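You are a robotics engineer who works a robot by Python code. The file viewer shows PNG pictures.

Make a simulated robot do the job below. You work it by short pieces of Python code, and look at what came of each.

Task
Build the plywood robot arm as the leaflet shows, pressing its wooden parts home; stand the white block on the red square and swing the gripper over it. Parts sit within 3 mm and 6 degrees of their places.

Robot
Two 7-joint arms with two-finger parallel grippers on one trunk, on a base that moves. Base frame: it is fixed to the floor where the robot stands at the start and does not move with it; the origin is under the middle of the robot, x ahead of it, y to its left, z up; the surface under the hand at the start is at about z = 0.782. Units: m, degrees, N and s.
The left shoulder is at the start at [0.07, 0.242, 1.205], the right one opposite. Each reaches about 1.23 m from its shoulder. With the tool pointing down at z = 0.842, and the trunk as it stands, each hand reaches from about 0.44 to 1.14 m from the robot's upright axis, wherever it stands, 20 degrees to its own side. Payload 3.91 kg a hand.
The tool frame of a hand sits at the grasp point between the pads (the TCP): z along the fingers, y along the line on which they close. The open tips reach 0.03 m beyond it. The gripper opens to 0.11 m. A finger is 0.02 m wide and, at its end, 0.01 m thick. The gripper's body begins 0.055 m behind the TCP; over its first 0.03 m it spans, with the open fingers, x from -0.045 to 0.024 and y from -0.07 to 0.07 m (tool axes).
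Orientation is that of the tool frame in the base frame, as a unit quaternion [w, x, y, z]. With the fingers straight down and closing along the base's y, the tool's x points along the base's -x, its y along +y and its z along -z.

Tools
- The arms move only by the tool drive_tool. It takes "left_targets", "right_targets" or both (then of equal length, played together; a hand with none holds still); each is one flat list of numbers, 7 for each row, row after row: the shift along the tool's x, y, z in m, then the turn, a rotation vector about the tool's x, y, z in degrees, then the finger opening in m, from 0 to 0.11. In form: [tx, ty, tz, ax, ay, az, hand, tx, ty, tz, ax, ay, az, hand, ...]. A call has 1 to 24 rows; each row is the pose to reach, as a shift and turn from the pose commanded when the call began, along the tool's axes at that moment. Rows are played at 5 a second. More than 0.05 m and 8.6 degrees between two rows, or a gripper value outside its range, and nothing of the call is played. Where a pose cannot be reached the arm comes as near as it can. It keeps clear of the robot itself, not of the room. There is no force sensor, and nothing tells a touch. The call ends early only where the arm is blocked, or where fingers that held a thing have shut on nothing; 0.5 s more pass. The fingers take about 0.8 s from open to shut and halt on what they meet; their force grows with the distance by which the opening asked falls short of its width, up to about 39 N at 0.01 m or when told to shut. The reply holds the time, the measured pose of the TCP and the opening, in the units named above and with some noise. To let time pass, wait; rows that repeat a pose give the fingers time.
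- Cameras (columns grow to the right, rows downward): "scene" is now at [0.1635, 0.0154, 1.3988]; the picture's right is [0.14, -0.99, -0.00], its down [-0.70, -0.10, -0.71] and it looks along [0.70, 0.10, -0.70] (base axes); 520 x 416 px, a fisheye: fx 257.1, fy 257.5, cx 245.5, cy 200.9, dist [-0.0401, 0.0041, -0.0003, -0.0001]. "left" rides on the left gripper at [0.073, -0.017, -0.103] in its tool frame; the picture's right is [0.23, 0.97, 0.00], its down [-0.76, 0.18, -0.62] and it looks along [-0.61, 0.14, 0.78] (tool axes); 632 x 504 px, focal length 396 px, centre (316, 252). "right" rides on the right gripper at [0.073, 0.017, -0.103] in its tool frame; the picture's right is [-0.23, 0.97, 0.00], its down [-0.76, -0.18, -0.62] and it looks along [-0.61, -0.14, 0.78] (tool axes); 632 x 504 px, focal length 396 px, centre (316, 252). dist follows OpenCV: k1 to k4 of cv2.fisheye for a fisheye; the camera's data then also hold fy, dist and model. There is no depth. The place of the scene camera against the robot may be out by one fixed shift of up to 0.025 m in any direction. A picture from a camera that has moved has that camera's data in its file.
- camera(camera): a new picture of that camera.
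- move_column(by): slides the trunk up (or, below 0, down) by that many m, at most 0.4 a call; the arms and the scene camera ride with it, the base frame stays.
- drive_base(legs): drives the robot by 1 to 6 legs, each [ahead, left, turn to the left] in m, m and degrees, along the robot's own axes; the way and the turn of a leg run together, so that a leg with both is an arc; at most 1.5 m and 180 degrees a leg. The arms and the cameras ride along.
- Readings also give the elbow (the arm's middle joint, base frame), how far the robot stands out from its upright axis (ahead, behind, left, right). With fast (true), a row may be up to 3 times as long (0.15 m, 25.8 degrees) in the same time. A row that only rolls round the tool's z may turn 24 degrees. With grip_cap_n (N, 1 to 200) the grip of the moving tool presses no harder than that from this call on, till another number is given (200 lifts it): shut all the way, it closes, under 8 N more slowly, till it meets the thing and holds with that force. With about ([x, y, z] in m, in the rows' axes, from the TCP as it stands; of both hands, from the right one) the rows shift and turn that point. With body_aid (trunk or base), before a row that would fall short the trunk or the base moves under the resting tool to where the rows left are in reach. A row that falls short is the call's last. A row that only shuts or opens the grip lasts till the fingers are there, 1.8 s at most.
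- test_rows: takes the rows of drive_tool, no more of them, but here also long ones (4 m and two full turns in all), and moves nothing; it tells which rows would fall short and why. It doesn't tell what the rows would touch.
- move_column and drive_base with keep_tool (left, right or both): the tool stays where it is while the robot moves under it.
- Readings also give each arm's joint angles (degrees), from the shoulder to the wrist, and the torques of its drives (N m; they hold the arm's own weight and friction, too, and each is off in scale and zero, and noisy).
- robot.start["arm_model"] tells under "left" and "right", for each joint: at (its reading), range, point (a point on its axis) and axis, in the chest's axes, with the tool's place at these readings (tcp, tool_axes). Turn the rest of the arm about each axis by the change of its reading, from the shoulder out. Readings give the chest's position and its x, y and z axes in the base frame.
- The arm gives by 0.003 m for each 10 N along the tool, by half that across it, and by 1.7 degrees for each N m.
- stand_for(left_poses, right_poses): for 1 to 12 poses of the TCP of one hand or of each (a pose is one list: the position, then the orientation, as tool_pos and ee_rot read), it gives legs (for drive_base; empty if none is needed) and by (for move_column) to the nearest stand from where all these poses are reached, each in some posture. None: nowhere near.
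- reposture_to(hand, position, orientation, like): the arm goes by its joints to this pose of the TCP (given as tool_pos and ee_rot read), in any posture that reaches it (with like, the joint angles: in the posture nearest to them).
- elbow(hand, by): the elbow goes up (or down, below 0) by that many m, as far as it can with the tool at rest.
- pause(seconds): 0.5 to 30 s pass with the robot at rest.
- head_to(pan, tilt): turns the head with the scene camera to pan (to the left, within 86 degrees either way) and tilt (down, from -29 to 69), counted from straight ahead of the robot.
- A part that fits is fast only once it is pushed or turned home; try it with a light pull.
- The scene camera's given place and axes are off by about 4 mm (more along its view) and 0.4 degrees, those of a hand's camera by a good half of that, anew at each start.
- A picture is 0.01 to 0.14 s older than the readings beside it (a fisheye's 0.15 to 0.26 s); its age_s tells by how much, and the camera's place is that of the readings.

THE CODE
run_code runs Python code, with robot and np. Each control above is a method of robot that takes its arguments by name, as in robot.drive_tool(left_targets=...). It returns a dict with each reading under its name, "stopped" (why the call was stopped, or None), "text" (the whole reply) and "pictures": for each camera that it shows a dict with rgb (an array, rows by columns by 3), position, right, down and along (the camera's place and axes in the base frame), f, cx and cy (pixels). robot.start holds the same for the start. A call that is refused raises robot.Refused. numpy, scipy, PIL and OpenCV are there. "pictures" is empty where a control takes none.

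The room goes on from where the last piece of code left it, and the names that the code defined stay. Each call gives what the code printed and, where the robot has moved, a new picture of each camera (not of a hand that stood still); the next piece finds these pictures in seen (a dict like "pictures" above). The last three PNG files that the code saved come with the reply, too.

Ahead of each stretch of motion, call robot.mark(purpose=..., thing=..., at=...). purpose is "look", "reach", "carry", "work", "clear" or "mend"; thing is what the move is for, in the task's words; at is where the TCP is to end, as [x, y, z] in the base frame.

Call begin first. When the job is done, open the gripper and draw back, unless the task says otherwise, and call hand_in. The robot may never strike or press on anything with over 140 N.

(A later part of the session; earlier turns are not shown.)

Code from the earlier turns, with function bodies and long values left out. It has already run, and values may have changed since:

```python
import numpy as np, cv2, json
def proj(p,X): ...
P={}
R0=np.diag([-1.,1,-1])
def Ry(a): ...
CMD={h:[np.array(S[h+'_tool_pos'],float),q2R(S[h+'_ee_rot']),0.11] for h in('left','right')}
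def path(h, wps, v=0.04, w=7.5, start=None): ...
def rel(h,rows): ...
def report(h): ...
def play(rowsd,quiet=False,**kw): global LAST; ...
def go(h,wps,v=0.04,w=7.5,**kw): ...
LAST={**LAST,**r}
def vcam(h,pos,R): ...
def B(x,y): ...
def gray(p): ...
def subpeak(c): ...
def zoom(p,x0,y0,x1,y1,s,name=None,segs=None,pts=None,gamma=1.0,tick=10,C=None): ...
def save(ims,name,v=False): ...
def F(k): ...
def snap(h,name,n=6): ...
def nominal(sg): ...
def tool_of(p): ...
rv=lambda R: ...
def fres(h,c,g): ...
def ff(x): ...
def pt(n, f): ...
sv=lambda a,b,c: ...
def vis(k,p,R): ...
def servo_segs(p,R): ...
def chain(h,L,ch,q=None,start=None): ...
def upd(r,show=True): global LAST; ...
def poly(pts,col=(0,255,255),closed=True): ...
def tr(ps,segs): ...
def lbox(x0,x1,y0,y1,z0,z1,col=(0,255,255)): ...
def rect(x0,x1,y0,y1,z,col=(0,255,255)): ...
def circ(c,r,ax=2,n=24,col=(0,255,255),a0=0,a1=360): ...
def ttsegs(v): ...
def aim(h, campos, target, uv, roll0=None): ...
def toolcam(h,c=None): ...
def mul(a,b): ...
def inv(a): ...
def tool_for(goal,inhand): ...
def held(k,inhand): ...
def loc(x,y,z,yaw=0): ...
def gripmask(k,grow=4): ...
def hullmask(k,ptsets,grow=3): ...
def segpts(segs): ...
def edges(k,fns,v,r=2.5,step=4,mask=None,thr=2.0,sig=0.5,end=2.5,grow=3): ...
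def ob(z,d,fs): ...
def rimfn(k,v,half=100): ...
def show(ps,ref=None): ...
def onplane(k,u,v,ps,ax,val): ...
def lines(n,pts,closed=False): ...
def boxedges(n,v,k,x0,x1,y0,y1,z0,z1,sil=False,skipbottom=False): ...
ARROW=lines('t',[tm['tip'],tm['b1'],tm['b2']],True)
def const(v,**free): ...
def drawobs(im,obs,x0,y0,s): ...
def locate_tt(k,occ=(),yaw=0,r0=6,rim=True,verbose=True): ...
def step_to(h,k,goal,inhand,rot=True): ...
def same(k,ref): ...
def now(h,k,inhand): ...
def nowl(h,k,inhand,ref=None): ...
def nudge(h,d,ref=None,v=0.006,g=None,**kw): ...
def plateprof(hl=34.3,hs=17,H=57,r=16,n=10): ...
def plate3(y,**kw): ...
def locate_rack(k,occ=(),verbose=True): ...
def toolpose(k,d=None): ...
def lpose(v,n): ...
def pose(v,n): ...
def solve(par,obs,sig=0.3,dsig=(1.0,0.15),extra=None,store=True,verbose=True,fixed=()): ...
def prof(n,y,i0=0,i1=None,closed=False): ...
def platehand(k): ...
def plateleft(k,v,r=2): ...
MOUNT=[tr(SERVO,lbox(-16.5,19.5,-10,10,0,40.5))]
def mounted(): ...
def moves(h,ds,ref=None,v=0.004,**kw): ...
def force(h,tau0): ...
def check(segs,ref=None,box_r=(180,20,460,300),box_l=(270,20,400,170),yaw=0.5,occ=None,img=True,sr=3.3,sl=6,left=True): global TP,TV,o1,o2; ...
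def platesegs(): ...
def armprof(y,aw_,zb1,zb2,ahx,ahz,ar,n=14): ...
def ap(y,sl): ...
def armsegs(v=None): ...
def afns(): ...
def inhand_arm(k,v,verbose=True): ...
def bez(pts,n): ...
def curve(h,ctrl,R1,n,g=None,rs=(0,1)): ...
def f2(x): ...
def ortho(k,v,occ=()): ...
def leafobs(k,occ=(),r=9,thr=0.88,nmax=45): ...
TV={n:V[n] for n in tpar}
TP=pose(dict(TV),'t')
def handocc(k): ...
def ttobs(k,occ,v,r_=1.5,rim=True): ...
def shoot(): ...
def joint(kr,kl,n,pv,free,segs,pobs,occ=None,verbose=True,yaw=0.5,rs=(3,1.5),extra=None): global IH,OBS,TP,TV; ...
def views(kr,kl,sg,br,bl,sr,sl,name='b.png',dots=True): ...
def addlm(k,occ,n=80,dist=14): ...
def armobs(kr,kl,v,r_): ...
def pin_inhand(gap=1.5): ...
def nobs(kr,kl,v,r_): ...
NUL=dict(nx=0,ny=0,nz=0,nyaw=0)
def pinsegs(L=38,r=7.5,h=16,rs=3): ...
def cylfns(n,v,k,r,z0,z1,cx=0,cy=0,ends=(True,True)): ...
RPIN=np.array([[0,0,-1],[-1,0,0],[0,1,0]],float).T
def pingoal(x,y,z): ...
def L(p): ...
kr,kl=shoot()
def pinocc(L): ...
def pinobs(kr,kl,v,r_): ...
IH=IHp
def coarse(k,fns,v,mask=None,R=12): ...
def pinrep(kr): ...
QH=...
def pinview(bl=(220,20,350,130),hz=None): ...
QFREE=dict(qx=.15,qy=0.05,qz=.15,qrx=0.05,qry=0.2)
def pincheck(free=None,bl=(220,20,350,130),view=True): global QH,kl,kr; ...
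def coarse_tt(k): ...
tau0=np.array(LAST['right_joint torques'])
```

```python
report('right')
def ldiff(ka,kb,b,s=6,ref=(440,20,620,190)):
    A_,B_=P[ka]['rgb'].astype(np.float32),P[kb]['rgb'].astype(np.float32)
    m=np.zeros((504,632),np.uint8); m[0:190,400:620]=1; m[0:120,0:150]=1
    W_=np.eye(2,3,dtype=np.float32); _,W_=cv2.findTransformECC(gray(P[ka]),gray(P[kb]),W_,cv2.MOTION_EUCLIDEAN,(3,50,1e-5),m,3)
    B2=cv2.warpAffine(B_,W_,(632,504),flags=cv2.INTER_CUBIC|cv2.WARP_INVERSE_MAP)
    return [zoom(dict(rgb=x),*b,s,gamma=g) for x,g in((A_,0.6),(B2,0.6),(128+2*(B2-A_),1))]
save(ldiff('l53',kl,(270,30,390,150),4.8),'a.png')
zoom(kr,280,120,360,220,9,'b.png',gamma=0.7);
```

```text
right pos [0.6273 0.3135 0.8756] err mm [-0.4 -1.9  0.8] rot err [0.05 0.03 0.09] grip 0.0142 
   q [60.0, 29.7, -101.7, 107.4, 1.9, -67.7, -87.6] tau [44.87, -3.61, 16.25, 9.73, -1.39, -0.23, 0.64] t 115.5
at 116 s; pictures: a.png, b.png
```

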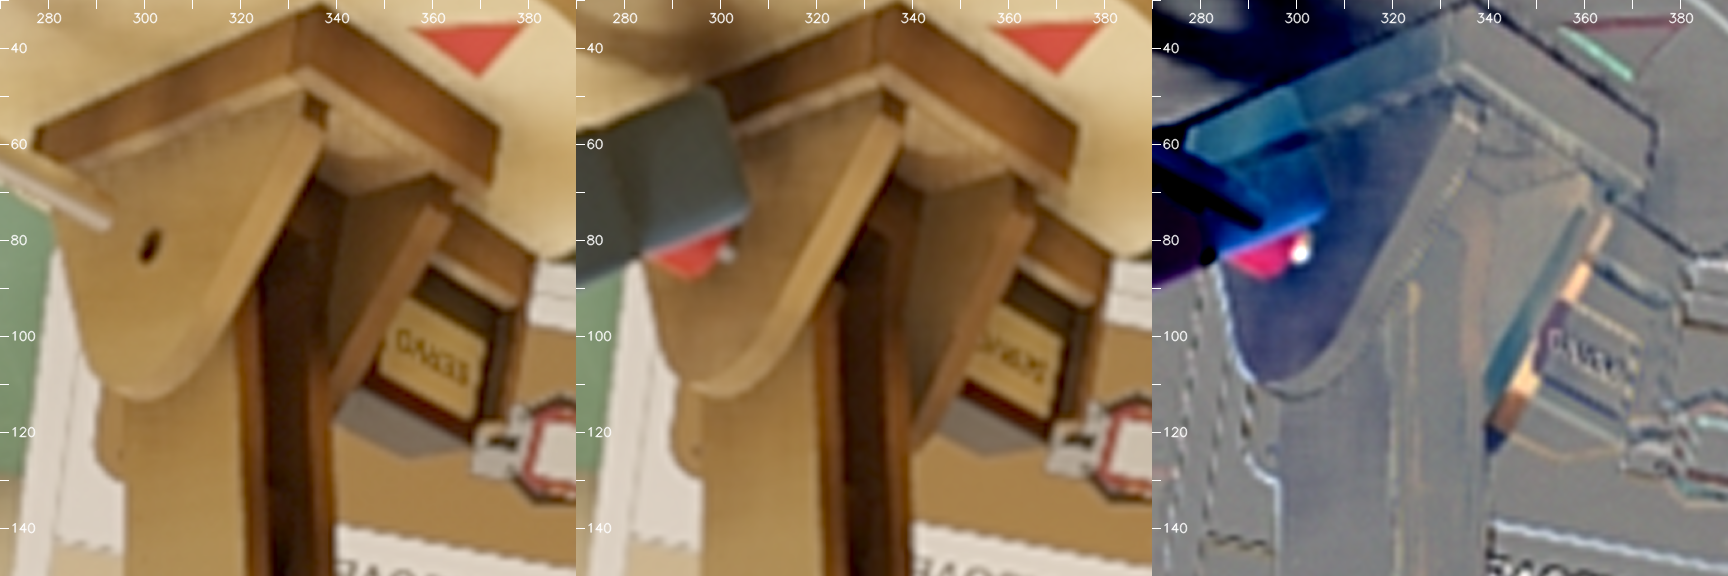

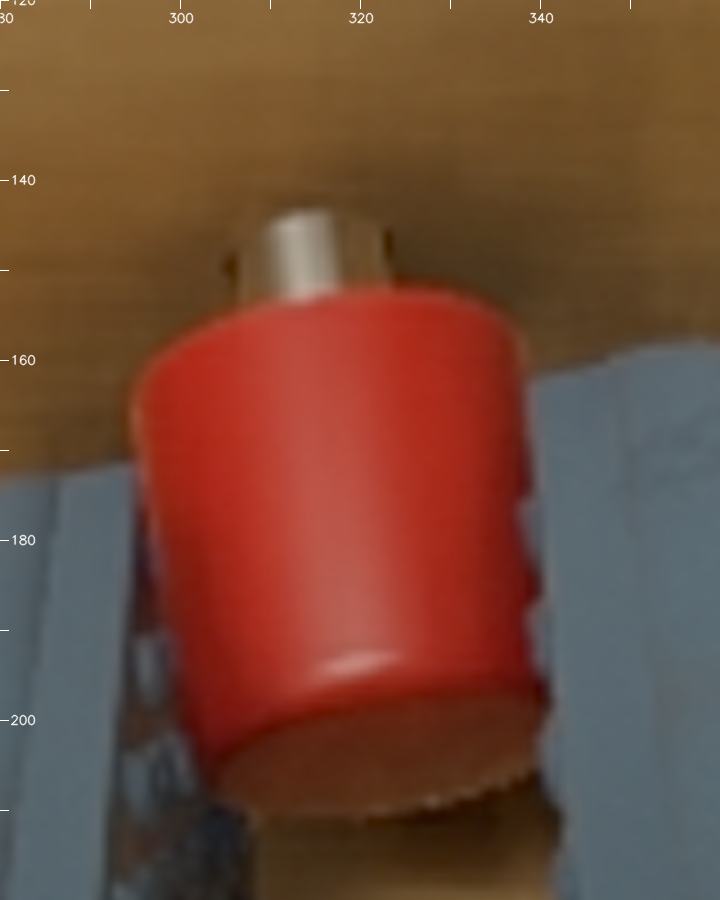

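```python
robot.mark(purpose='mend',thing='red pin caught on the rear side plate',at=[float(x) for x in CMD['right'][0]+TP[1]@[0,0.008,0]])
kblock=kl
moves('right',[(0,8,-0.6)],v=0.003); force('right',tau0)
hd,tip=pincheck(view=False)
save(ldiff('l53',kl,(270,30,390,150),4.8),'a.png')
```

```text
right pos [0.6232 0.3077 0.8754] err mm [-0.8 -0.6  1.2] rot err [0.23 0.03 0.37] grip 0.0142 
   q [59.8, 30.1, -101.8, 108.1, 1.2, -67.9, -87.4] tau [39.59, -1.24, 13.02, 12.41, -0.45, -0.67, 0.65] t 116.5
force by hand (turntable axes) [-1.5  1.4 -1.9]
[-0.2  29.92 18.49] ypr [132.36  89.76  42.21]
tyaw 152.37 [-0.42  0.56  1.21  0.22 -0.24  0.05]
head [-0.2  29.92 18.49] tip [ -0.09 -10.16  18.36] axis tilt x,z deg [-0.15  0.18]
at 117 s; pictures: scene, right, a.png
```

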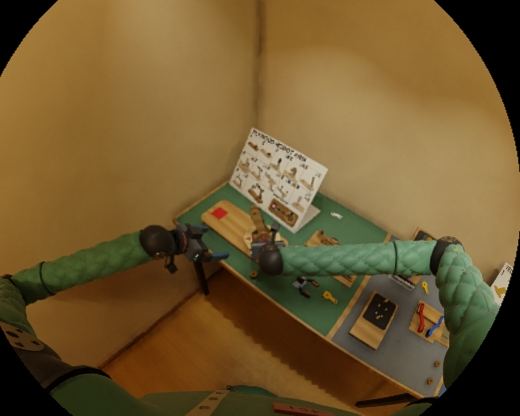

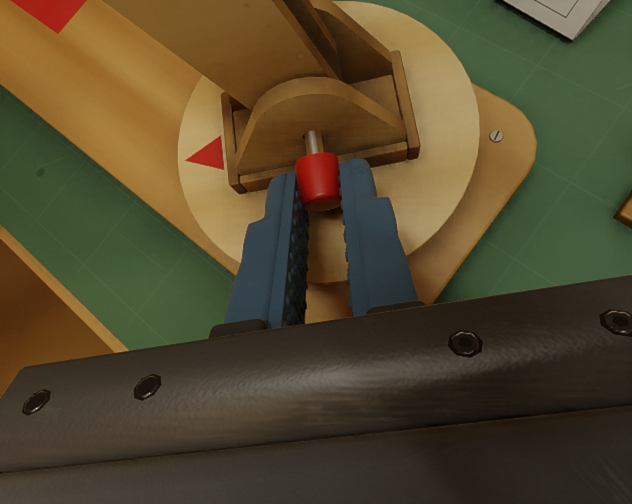

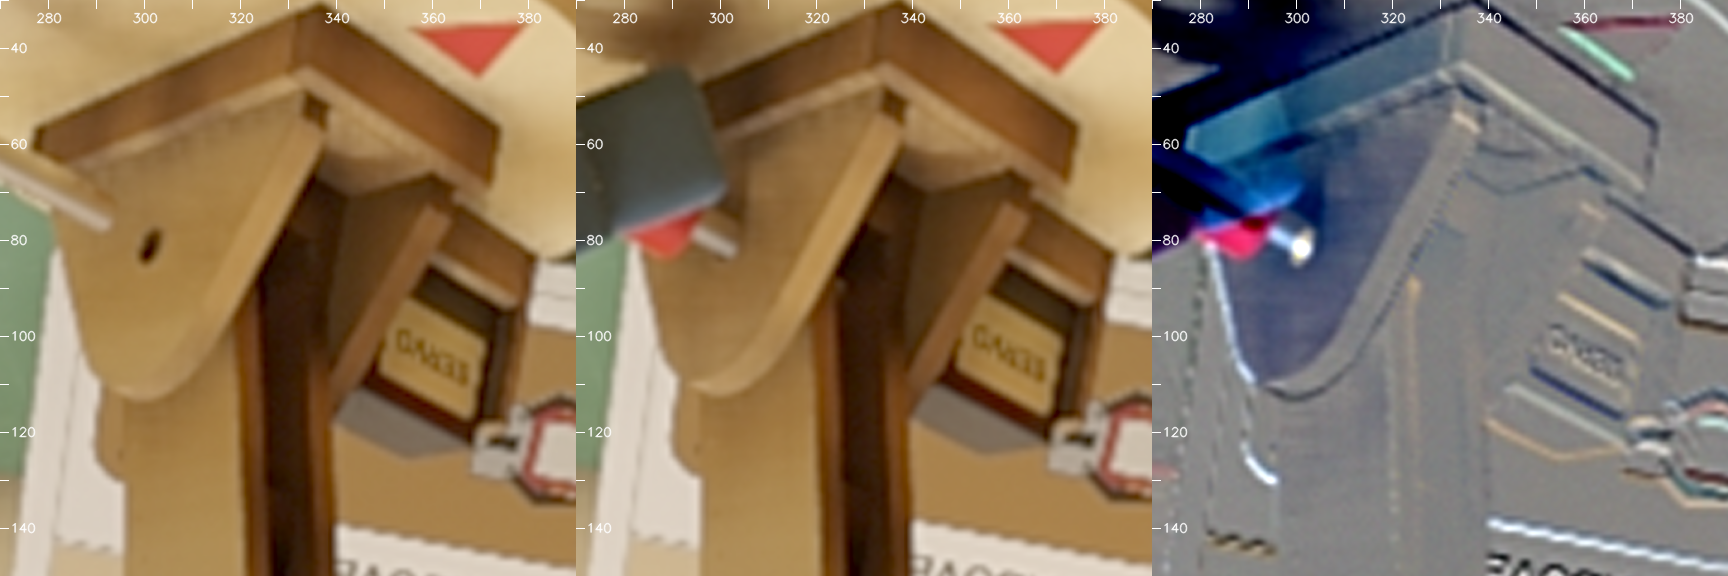

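```python
print(kblock,kl)
def handfeats(kr0,kl0,uvs,ax,val,hw_=6):
    ps=held(kr0,loc(0,0,0)); out=[]
    for u,v in uvs: out.append((onplane(kl0,u,v,ps,ax,val),cv2.getRectSubPix(gray(P[kl0]),(2*hw_+1,2*hw_+1),(float(u),float(v)))))
    return out
def handobs(kr,kl,feats,r=4):
    out=[]; im=gray(P[kl])
    for X,t in feats:
        def fn(v,X=X):
            tp,tR=toolpose(kr,v.get('_d_'+kr)); return tp+tR@R0@X/1000
        uv=proj(F(kl),fn({}))[0]; n=t.shape[0]+2*r
        s_=subpeak(cv2.matchTemplate(cv2.getRectSubPix(im,(n,n),(float(uv[0]),float(uv[1]))),t,cv2.TM_CCOEFF_NORMED))
        if s_ and s_[2]>0.8: out.append((kl,uv[0]+s_[0]-r,uv[1]+s_[1]-r,fn,0.15))
    return out
def hpt(kr,f):
    code=compile(f,'f','eval')
    def fn(v):
        tp,tR=toolpose(kr,v.get('_d_'+kr)); return tp+np.array(eval(code,globals(),v),float)@(tR@R0).T/1000
    return fn
def pinobs2(kr,kl,v,r_):
    o=pinobs(kr,kl,v,r_); g=P[kr]['grip']*500
    fe=[hpt(kr,f'[(F1,{-g-10},-26),(F1,{-g-10},-15)]'),hpt(kr,f'[(F2,{-g-16},-8),(F2,{-g-16},25)]'),hpt(kr,f'[(F3,{-g-1},-10),(F3,{-g-1},25)]'),hpt(kr,f'[(-6,{-g-8},F4),(7,{-g-8},F4)]')]
    return o+edges(kl,fe,dict(v),r=r_,step=3,thr=5,sig=0.3,end=0.5)
QH.update(F1=10,F2=10,F3=-10,F4=-30,qx=-11.24,qy=0.29,qz=-29.9,qrx=-0.25,qry=-0.85)
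QH,e=joint('r55','l55','q',QH,dict(F1=3,F2=3,F3=3,F4=3),None,pinobs2,occ=pinocc(40),rs=(3,2,1.5))
for n in(53,55,56,57,58):
    _,e=joint('r%d'%n,'l%d'%n,'q',QH,{},None,pinobs2,occ=pinocc(40),rs=(2,1.5),verbose=False); pinrep('r%d'%n); print('   cmd',np.round(mul(inv(TP),mul((P['r%d'%n]['cmd'][0],P['r%d'%n]['cmd'][1]@R0),IH))[0]*1000,2))
pinview()
```

```text
l57 l58
tyaw=152.29±0.10, F1=8.73±0.14, F2=8.34±0.15, F3=-10.86±0.14, F4=-29.12±0.15 | n 347 rms px 0.31
  large: 2 [(96, 'r55', 242.5, 129.5, [1.4]), (315, 'l55', 232.6, 33.0, [-1.3])]
   l55 [ 0.2  -0.32  2.07  0.08  0.05  0.04]
   r55 [-0.96 -0.58 -0.05  0.2   0.04  0.05]
[-0.02 60.77 18.83] ypr [ -74.97   89.8  -165.11]
[ 0.93 69.92 18.04] ypr [ 74.31  89.15 -15.82]
head [ 0.93 69.92 18.04] tip [ 1.02 29.84 17.47] axis tilt x,z deg [-0.14  0.82]
   cmd [-0.15 69.78 19.71]
[-0.02 60.75 18.84] ypr [ -73.01   89.81 -163.15]
head [-0.02 60.75 18.84] tip [ 0.08 20.67 18.96] axis tilt x,z deg [-0.14 -0.18]
   cmd [-1.16 59.88 19.65]
[ 0.08 53.91 18.52] ypr [ -88.2    89.77 -178.32]
head [ 0.08 53.91 18.52] tip [ 0.16 13.82 18.69] axis tilt x,z deg [-0.12 -0.23]
   cmd [-1.26 54.38 18.65]
[ 0.1  24.71 18.86] ypr [-113.62   89.4   156.33]
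head [ 0.1  24.71 18.86] tip [  0.13 -15.38  19.24] axis tilt x,z deg [-0.05 -0.55]
   cmd [-1.27 22.38 18.35]
[-0.2  29.82 18.15] ypr [-108.84   89.3   161.  ]
head [-0.2  29.82 18.15] tip [ -0.08 -10.26  18.61] axis tilt x,z deg [-0.17 -0.66]
   cmd [-1.24 30.38 17.75]
at 117 s; pictures: b.png
```

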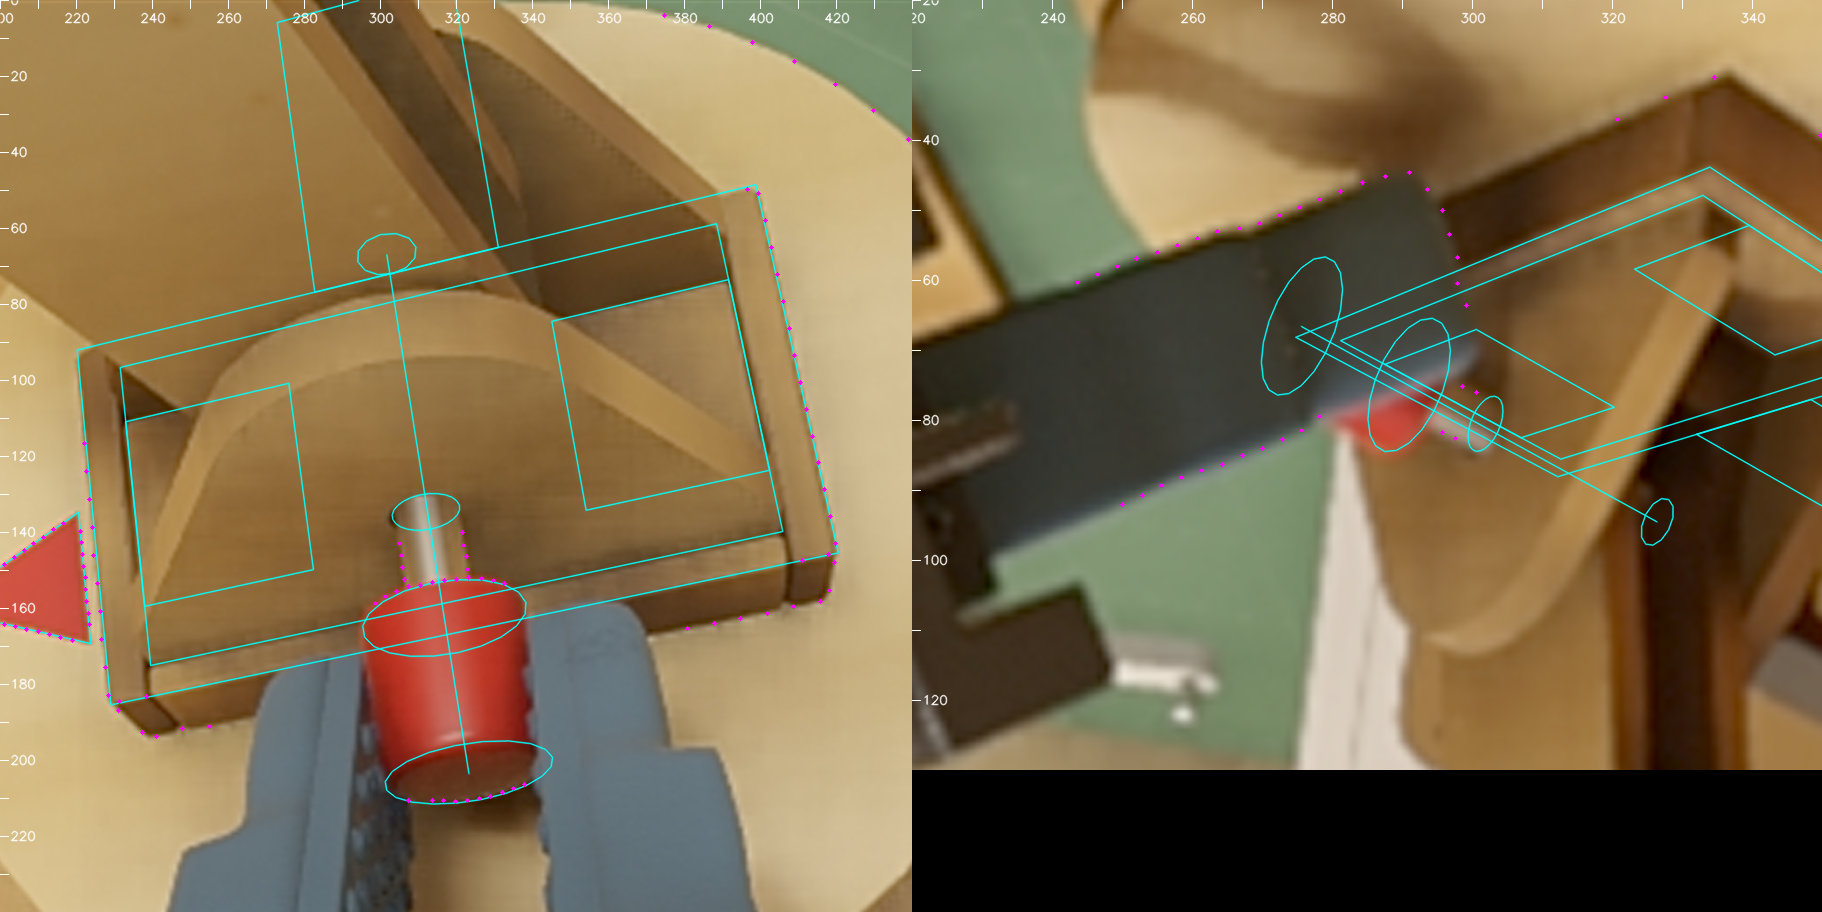

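```python
PINCMD=[CMD['right'][0].copy(),CMD['right'][1].copy()]; PINK='r58'; IHpin=IH
Rh=Ry(-20); corner=np.array([-18.5,-15.3,10.5]); GR=((corner-Rh@[10,0,-30])/1000,Rh)
pg,Rg=mul(TP,GR); Rg=Rg@R0
c,Rc,_=CMD['right']; back=c+TP[1]@[0,0.018,0.028]
pre=pg-0.03*Rg[:,2]
robot.mark(purpose='mend',thing='try whether the rear side plate is still fast',at=[float(x) for x in pg])
save_=CMD['right']; CMD['right']=[c,Rc,0.03]; r1=path('right',[(back,None,None)],v=0.017); CMD['right']=list(r1[-1]); print(np.linalg.norm(rv(Rc.T@Rg)))
rows=curve('right',[mul(TP,loc(-45,85,95))[0],mul(TP,loc(-70,-5,105))[0],pre],Rg,16,g=0.015,rs=(0,0.88)); CMD['right']=save_
for q,R,_ in rows[::2]+rows[-1:]: print('tip',L(q+0.03*R[:,2]),'cam',L(vcam('right',q,R)['position']),'body',[L(q+R@[x,s_*0.07,-0.055]) for s_ in(-1,1) for x in(-0.045,0.024)])
print(robot.test_rows(right_targets=rel('right',r1+rows+[(pg,Rg,0.015)]))['text'])
def handpts(q,R,g):
    X=[[x,y,z] for x in np.linspace(-0.045,0.024,6) for y in np.linspace(-0.07,0.07,11) for z in(-0.055,-0.085,-0.11)]
    X+=[[x,s_*(g/2+t),z] for x in(-0.01,0,0.01) for s_ in(-1,1) for z in np.linspace(0.03,-0.055,12) for t in(0,0.01 if z>0.013 else 0.017)]
    X+=[[0.08+x,0.017+y,-0.112+z] for x in(-.018,.018) for y in(-.018,.018) for z in(-.018,.018)]
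    return q+np.array(X)@R.T
def dense(segs,step=0.003): return np.concatenate([np.linspace(a,b,max(2,int(np.linalg.norm(np.array(b)-a)/step))) for a,b,*_ in segs])
from scipy.spatial import cKDTree
def clearance(rows,segs=None):
    t=cKDTree(np.concatenate([dense(m) for m in MOUNT])@TP[1].T+TP[0] if segs is None else dense(segs))
    return [round(t.query(handpts(*r_))[0].min()*1000) for r_ in rows]
print(clearance(r1+rows))
```

```text
109.55742559741343
tip [-10.  57.  42.] cam [-31. 106. 185.] body [array([ 68., 142.,  72.]), array([ 60.,  95., 122.]), array([-71., 157.,  63.]), array([-79., 110., 114.])]
tip [-25.  55.  51.] cam [-58.  90. 196.] body [array([ 61., 119., 102.]), array([ 37.,  69., 144.]), array([-70., 161.,  79.]), array([-94., 111., 120.])]
tip [-37.  47.  57.] cam [-84.  70. 201.] body [array([ 50.,  86., 127.]), array([ 12.,  37., 158.]), array([-66., 156.,  95.]), array([-104.,  107.,  125.])]
tip [-46.  35.  61.] cam [-109.   50.  199.] body [array([ 36.,  47., 146.]), array([-14.,   4., 164.]), array([-60., 143., 110.]), array([-110.,   99.,  128.])]
tip [-51.  22.  61.] cam [-130.   31.  191.] body [array([ 19.,   7., 157.]), array([-41., -28., 162.]), array([-52., 123., 124.]), array([-111.,   89.,  129.])]
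tip [-51.   8.  59.] cam [-146.   18.  178.] body [array([ -1., -31., 159.]), array([-65., -54., 151.]), array([-44., 100., 135.]), array([-108.,   77.,  127.])]
tip [-48.  -3.  53.] cam [-156.   10.  160.] body [array([-20., -64., 151.]), array([-86., -73., 133.]), array([-35.,  75., 142.]), array([-101.,   66.,  123.])]
tip [-42. -12.  42.] cam [-156.    5.  142.] body [array([-28., -82., 138.]), array([-93., -82., 114.]), array([-28.,  58., 138.]), array([-93.,  58., 114.])]
tip [-38. -15.  35.] cam [-152.    2.  135.] body [array([-25., -85., 131.]), array([-90., -85., 107.]), array([-25.,  55., 131.]), array([-90.,  55., 107.])]
every row is in reach
[22, 31, 31, 29, 27, 26, 27, 24, 20, 11, 8, 15, 27, 30, 29, 25, 20, 14]
at 117 s; pictures: scene
```

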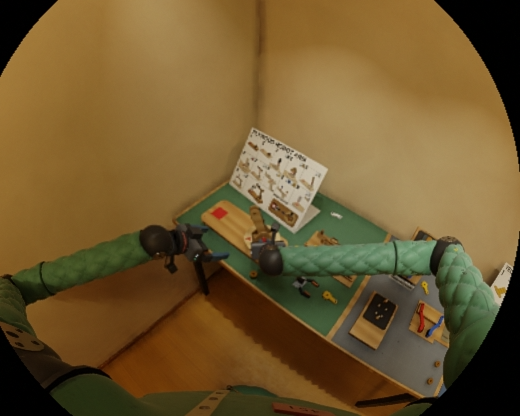

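```python
save_=CMD['right']; CMD['right']=list(r1[-1])
rows=curve('right',[mul(TP,loc(-70,95,85))[0],mul(TP,loc(-100,0,90))[0],pre],Rg,16,g=0.015,rs=(0,0.88)); CMD['right']=save_
cl=clearance(r1+rows); print(cl)
gp=tr(TP,lbox(-135,-100,135,170,0,40)); print(clearance(r1+rows,gp))
if min(cl[:-2])>18:
    go('right',[(None,None,0.03)],quiet=True)
    play({'right':r1+rows})
    kr,kl=shoot(); coarse_tt(kr)
    joint(kr,kl,'n',NUL,{},lbox(0,1,0,1,0,1),nobs)
    show(mul(inv(GR),mul(inv(TP),held(kr,loc(0,0,0)))),loc(0,0,0))
    views(kr,kl,tr(TP,ttsegs(TV))+tr(mul(TP,loc(0,-15.3,-11.8)),platesegs()),(200,60,480,330),(250,20,400,170),3.5,6)
```

```text
[22, 31, 32, 31, 31, 33, 36, 36, 33, 24, 20, 29, 41, 41, 37, 31, 23, 14]
[30, 34, 33, 34, 38, 44, 50, 57, 64, 71, 78, 86, 93, 98, 101, 104, 105, 105]
right pos [0.7037 0.3531 0.9102] err mm [ 2.3 -0.5  0.4] rot err [-0.24  0.09  0.15] grip 0.0152 
   q [51.5, 26.8, -67.0, 87.0, 71.3, -77.9, -50.7] tau [47.27, -1.97, 14.93, 14.05, -0.06, 0.0, 0.79] t 121.2
tyaw=152.15±0.10 | n 149 rms px 0.24
   l59 [ 0.33 -0.29  2.21  0.08  0.05  0.04]
   r59 [-0.38  0.15  0.59  0.19  0.1  -0.26]
[-48.38 -15.19  63.7 ] ypr [  0.07 -20.06   0.15]
[ 0.12  0.11 30.21] ypr [ 0.07 -0.06  0.18]
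at 121 s; pictures: scene, right, b.png
```

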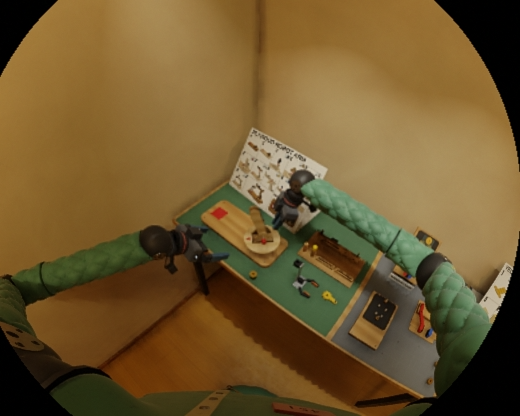

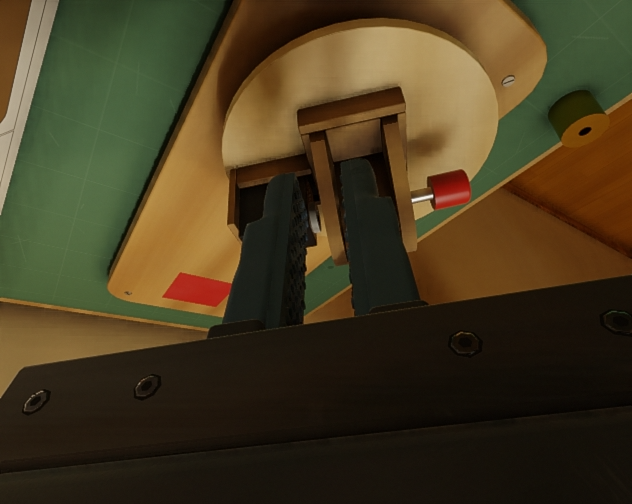

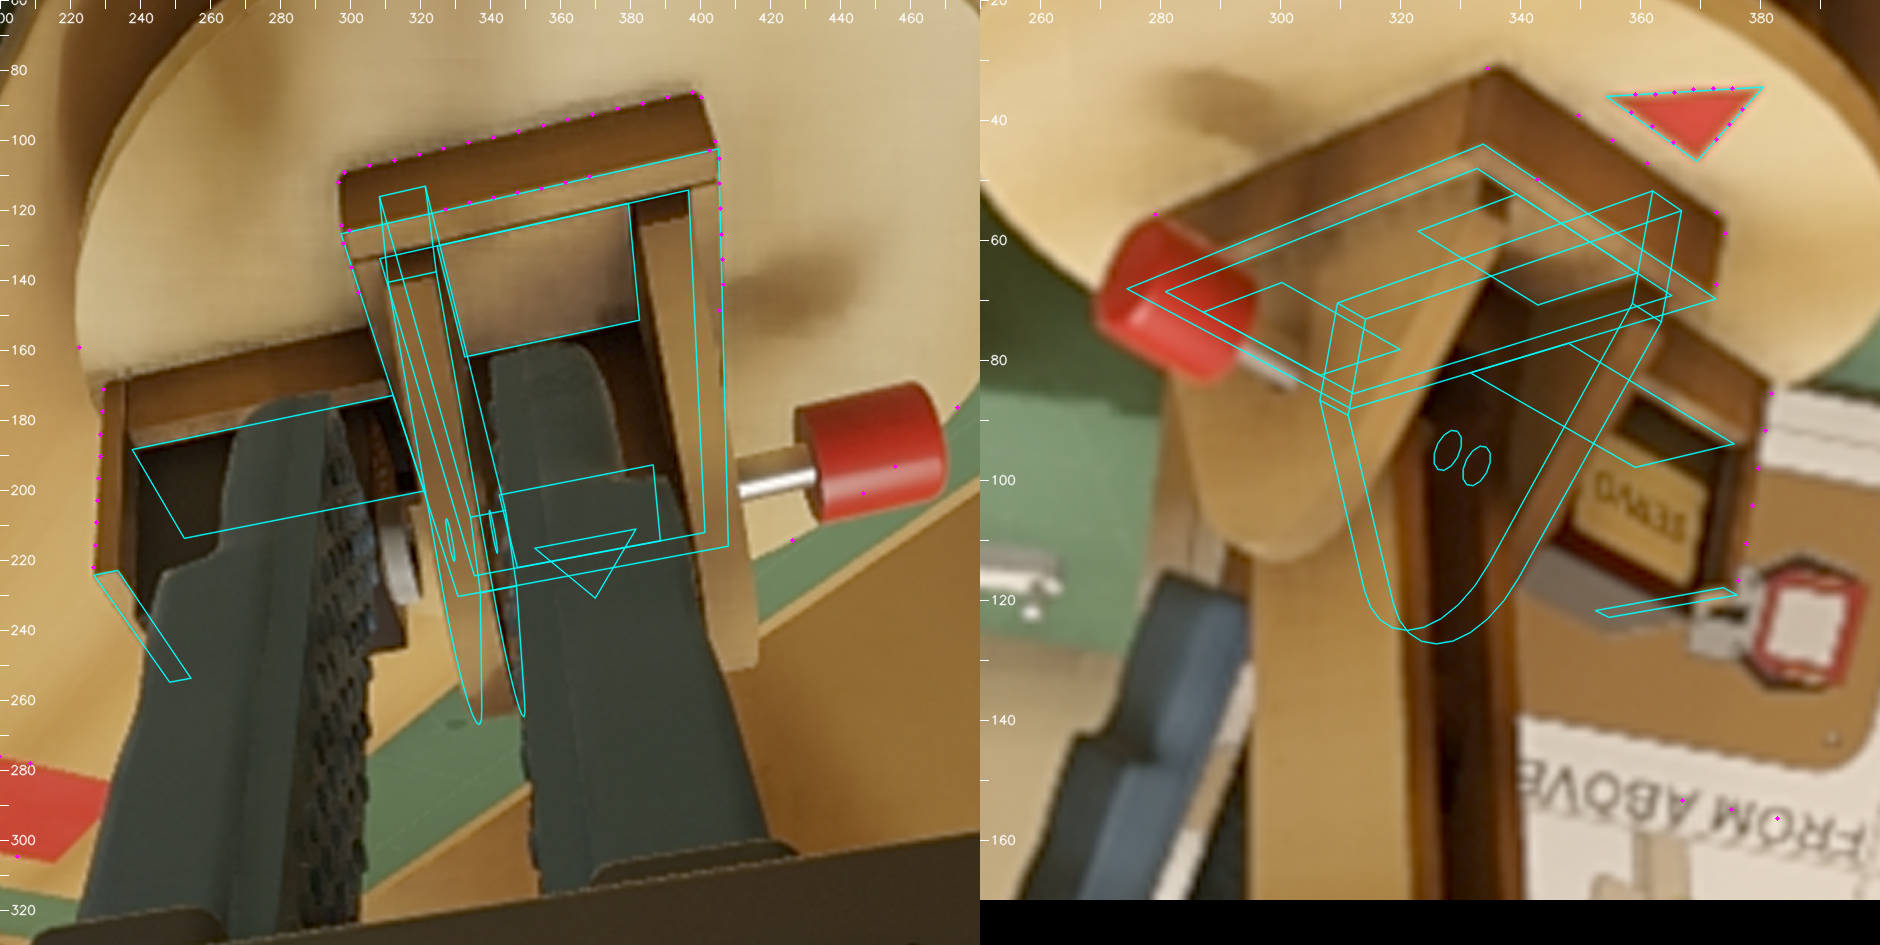

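```python
MOUNT.append(tr((np.array([0,30,18.2])/1000,RPIN),pinsegs(12,8,16)))
def hcheck(ref,br=(200,60,480,330),bl=(250,20,400,170),sg=None,sr=3.5,sl=6):
    global kr,kl
    kr,kl=shoot(); coarse_tt(kr)
    joint(kr,kl,'n',NUL,{},lbox(0,1,0,1,0,1),nobs,verbose=False)
    h=mul(inv(TP),held(kr,loc(0,0,0))); e=(h[0]-ref[0])*1000; print('hand off by',np.round(e,2),np.round(rv(h[1]@ref[1].T),2),'tyaw %.2f'%TV['tyaw'],np.round(P[kr]['delta'],2))
    views(kr,kl,sg if sg is not None else tr(mul(TP,loc(0,-15.3,-11.8)),platesegs()),br,bl,sr,sl); return e
c,Rc,_=CMD['right']
go('right',[(c+0.0295*Rc[:,2]-TP[1]@[0.0005,0.0001,0],None,None)],v=0.006)
e=hcheck(GR)
```

```text
right pos [0.6926 0.3586 0.8824] err mm [-0.3  0.5  0.3] rot err [-0.14 -0.05  0.24] grip 0.0152 
   q [50.7, 25.6, -68.3, 85.1, 70.3, -75.8, -51.2] tau [47.95, -3.86, 14.99, 13.35, 0.0, -0.2, 0.64] t 122.6
[-37.22 -15.39  37.26] ypr [  0.15 -19.99   0.01]
hand off by [ 0.94 -0.09  1.99] [0.01 0.01 0.15] tyaw 152.16 [-1.78  1.17  1.55  0.    0.01 -0.16]
at 123 s; pictures: scene, right, b.png
```

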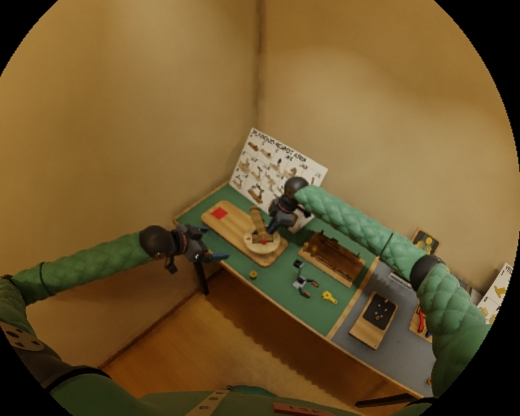

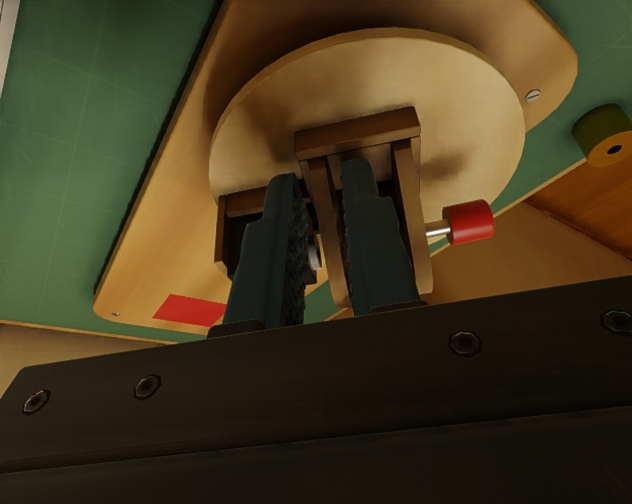

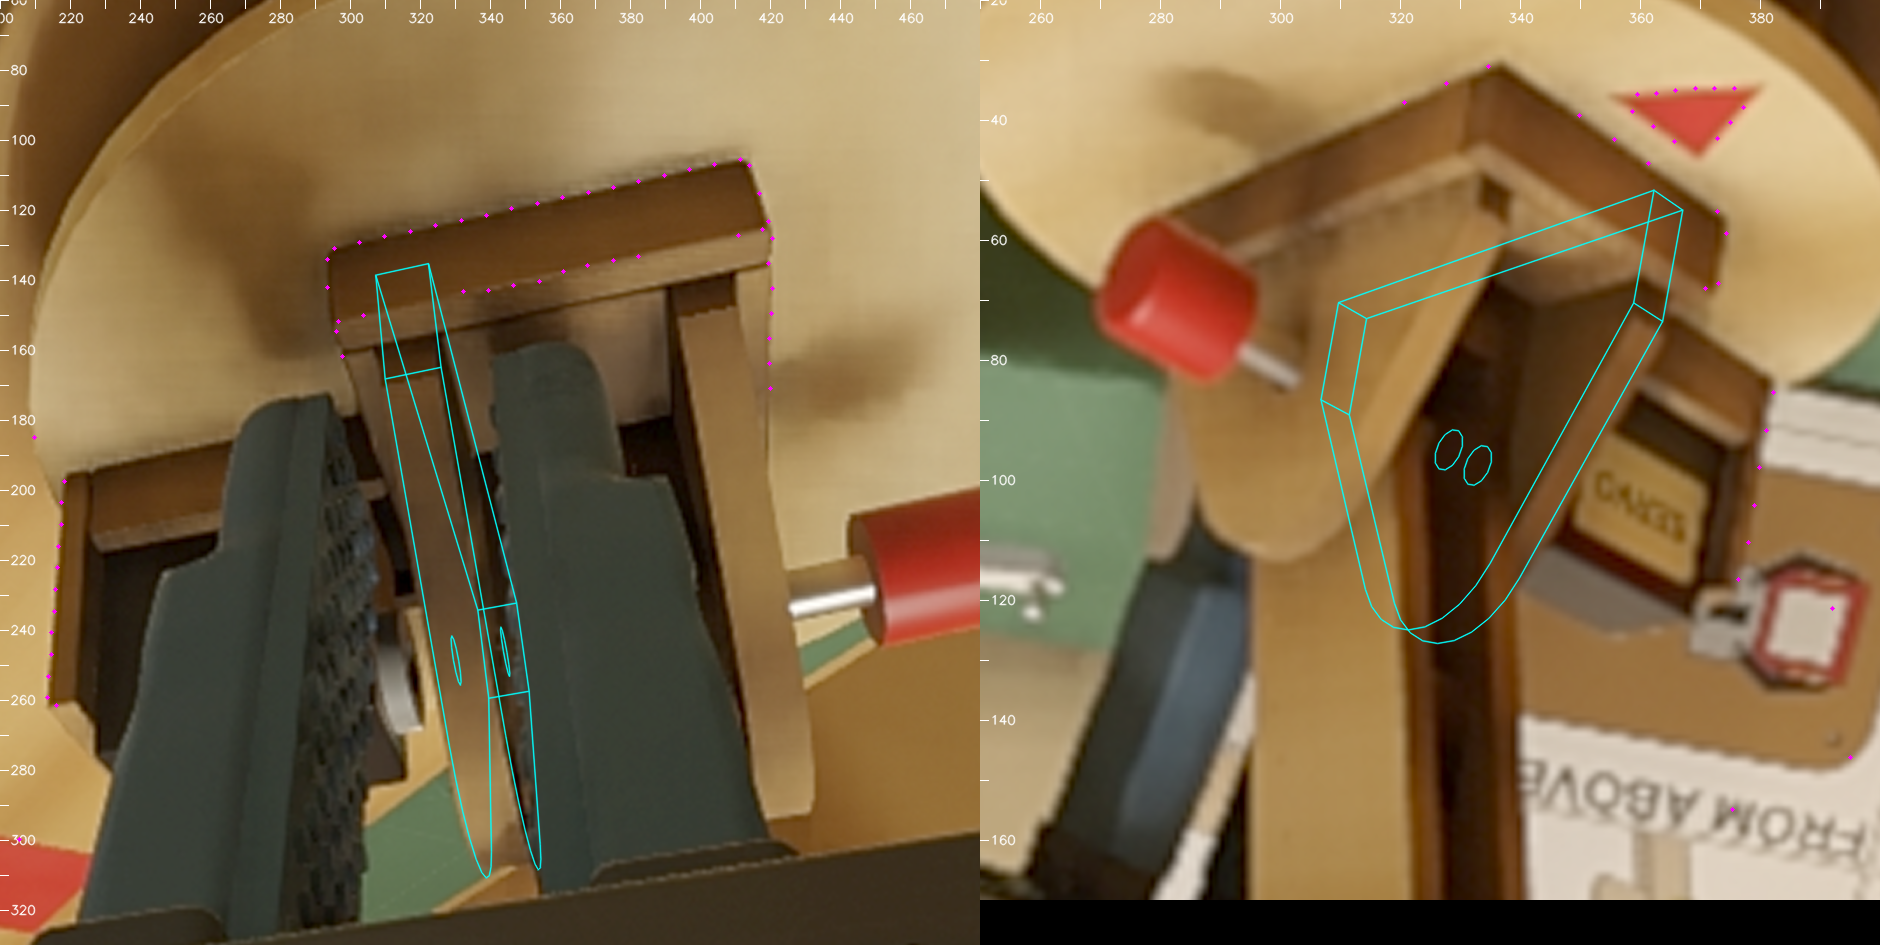

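```python
import inspect
snap('scene','s60',4)
save([zoom('r60',0,0,632,504,1.5,gamma=0.7),zoom('l60',0,0,632,504,1.5,gamma=0.7)],'a.png')
zoom('s60',0,0,520,416,2.4,'b.png',gamma=0.8)
print(TV,QH,QFREE)
```

```text
{'tx': 651.3963687866109, 'ty': 362.43366563058413, 'tz': 846.3405793228612, 'tyaw': 152.1556077664452, 'at': 64.46540150597644, 'ab': 45.59384774993262, 'aw': 8.8651017051031, 'fh': 11.189926255748212, 'sl_': 34.75519677785217, 'bi': 11.749060371665795, 'bl': 15.17546165253095, 'ol': 39.761038322038964, 'ow': 22.617684496934213, 'so': 18.95862769480414, 'po': 14.100663151954699, 'pi': 10.766396207104686, 'wo': 63.91314074740014, 'wi': 60.61068265055831, 'wh': 23.56652922837439, 'dr': 68.04985457377124} {'qx': -11.24, 'qy': 0.29, 'qz': -29.9, 'qyaw': 0.0, 'qrx': -0.25, 'qry': -0.85, 'qr': 7.8, 'qh': 15.217670754097059, 'qL': 40.0848660954037, 'qs': 2.9759869886035606, 'Hx': 0.022058496037864993, 'Hz': 17.95960027115549, 'Hr': 3.2809345210577012, 'F1': 8.725412891092539, 'F2': 8.335425283445888, 'F3': -10.863123584984208, 'F4': -29.116874666354622} {'qx': 0.15, 'qy': 0.05, 'qz': 0.15, 'qrx': 0.05, 'qry': 0.2}
at 123 s; pictures: a.png, b.png
```

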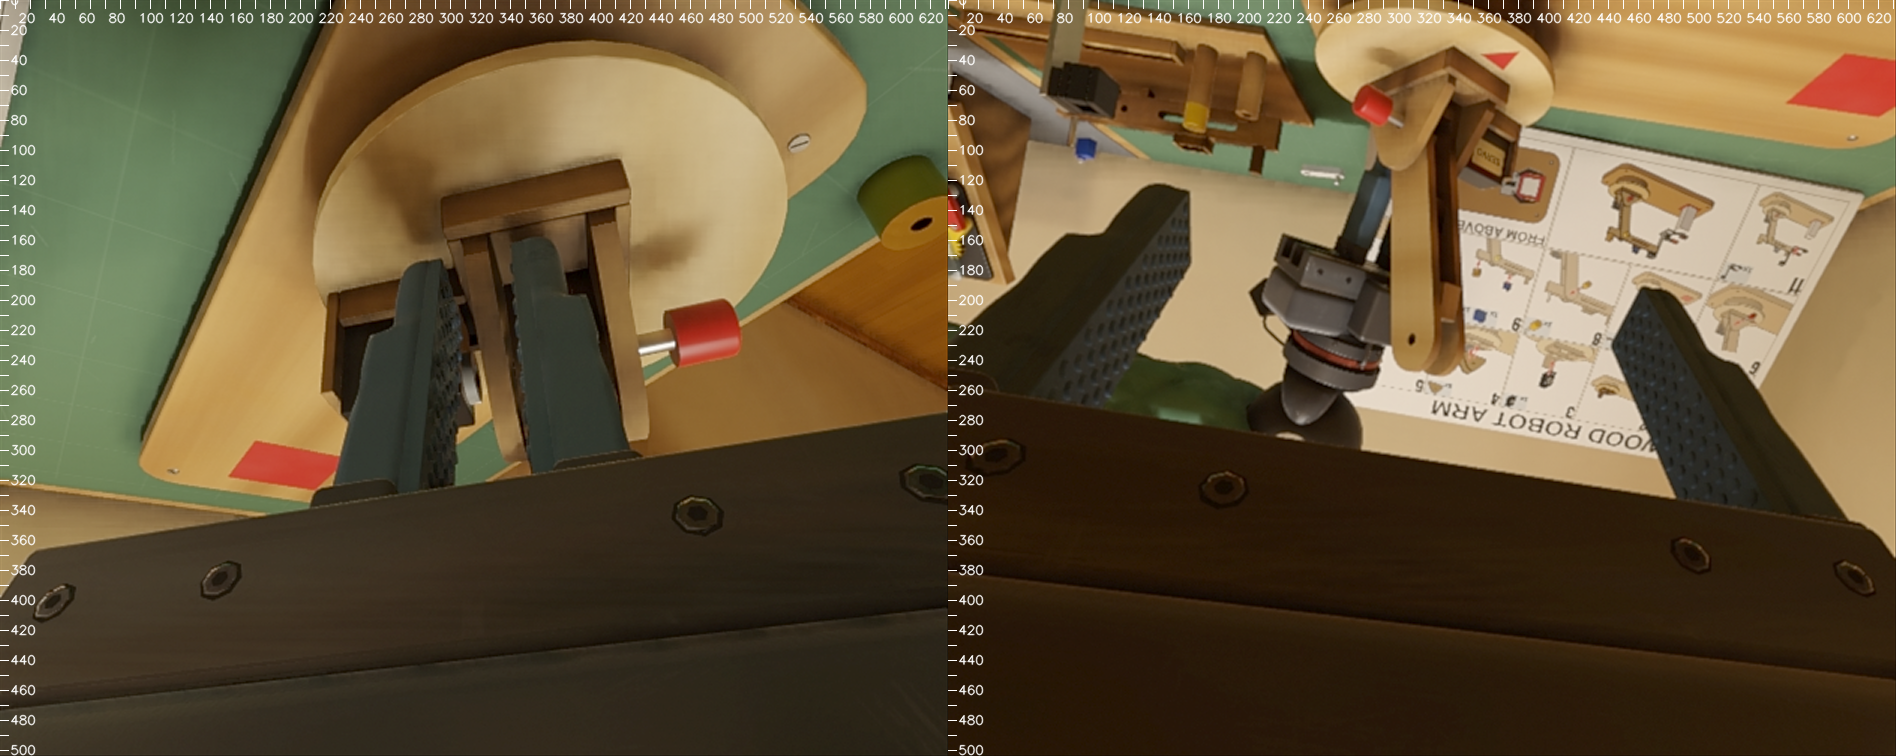

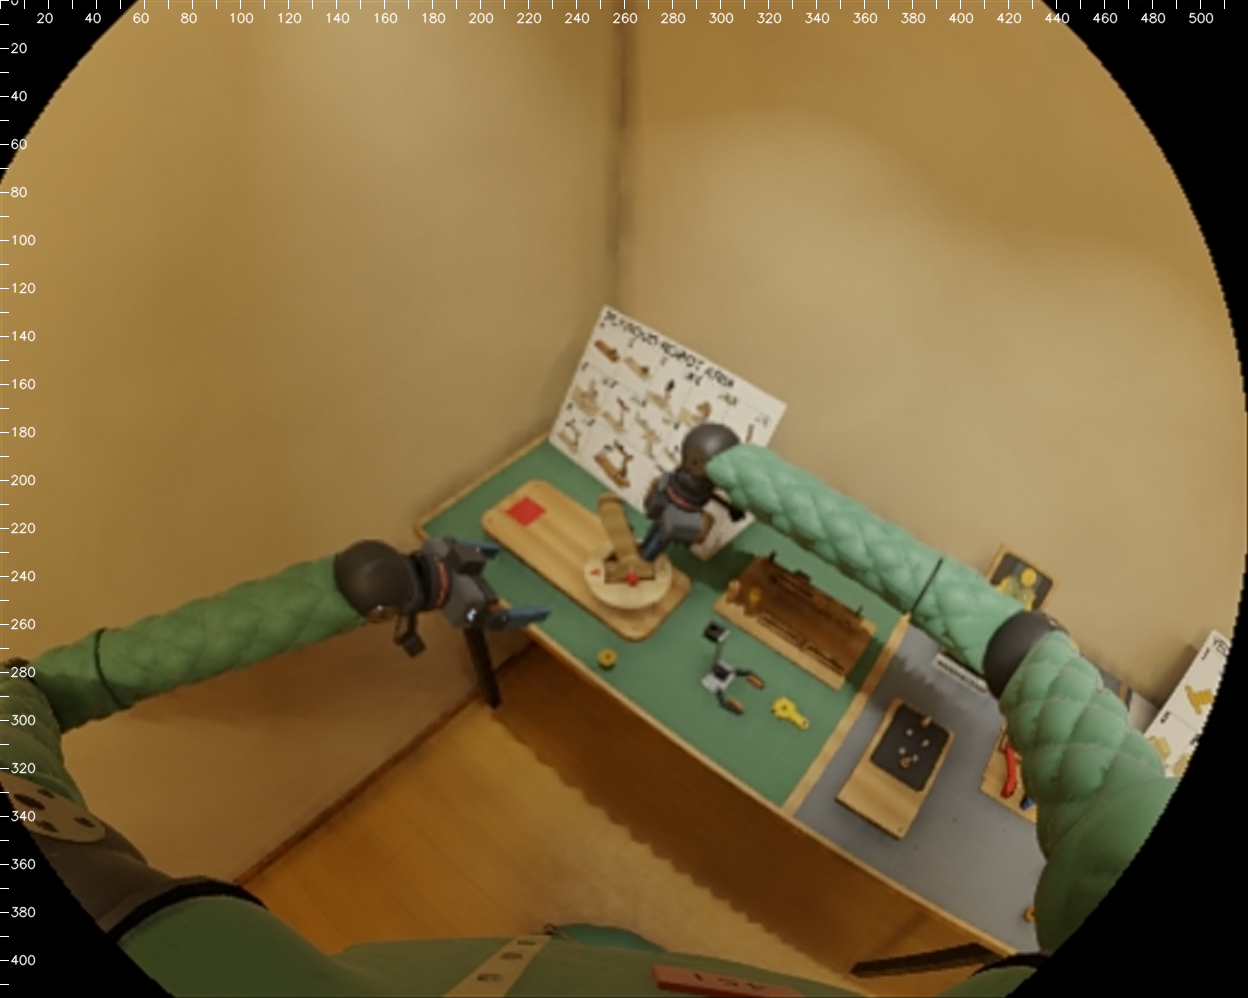

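```python
tau0=np.array(LAST['right_joint torques']); print(tau0)
robot.mark(purpose='mend',thing='rear side plate (light pull after the pin nudged it)',at=[float(x) for x in CMD['right'][0]+[0,0,0.003]])
go('right',[(None,None,0.0)])
force('right',tau0)
e=hcheck(GR)
```

```text
[47.95 -3.86 14.99 13.35  0.   -0.2   0.64]
right pos [0.6942 0.3592 0.8828] err mm [1.3 1.1 0.7] rot err [-0.16 -0.05  0.13] grip 0.005 
   q [50.8, 25.5, -68.3, 84.9, 70.3, -75.9, -51.3] tau [48.27, -2.05, 15.3, 14.13, -0.09, -0.27, 0.64] t 123.1
force by hand (turntable axes) [-1.1  0.3  0.9]
[-37.62 -15.78  36.31] ypr [  0.12 -19.95   0.09]
hand off by [ 0.53 -0.48  1.04] [0.08 0.05 0.15] tyaw 152.14 [-0.37  1.09  1.49  0.05 -0.05 -0.14]
at 123 s; pictures: scene, right, b.png
```

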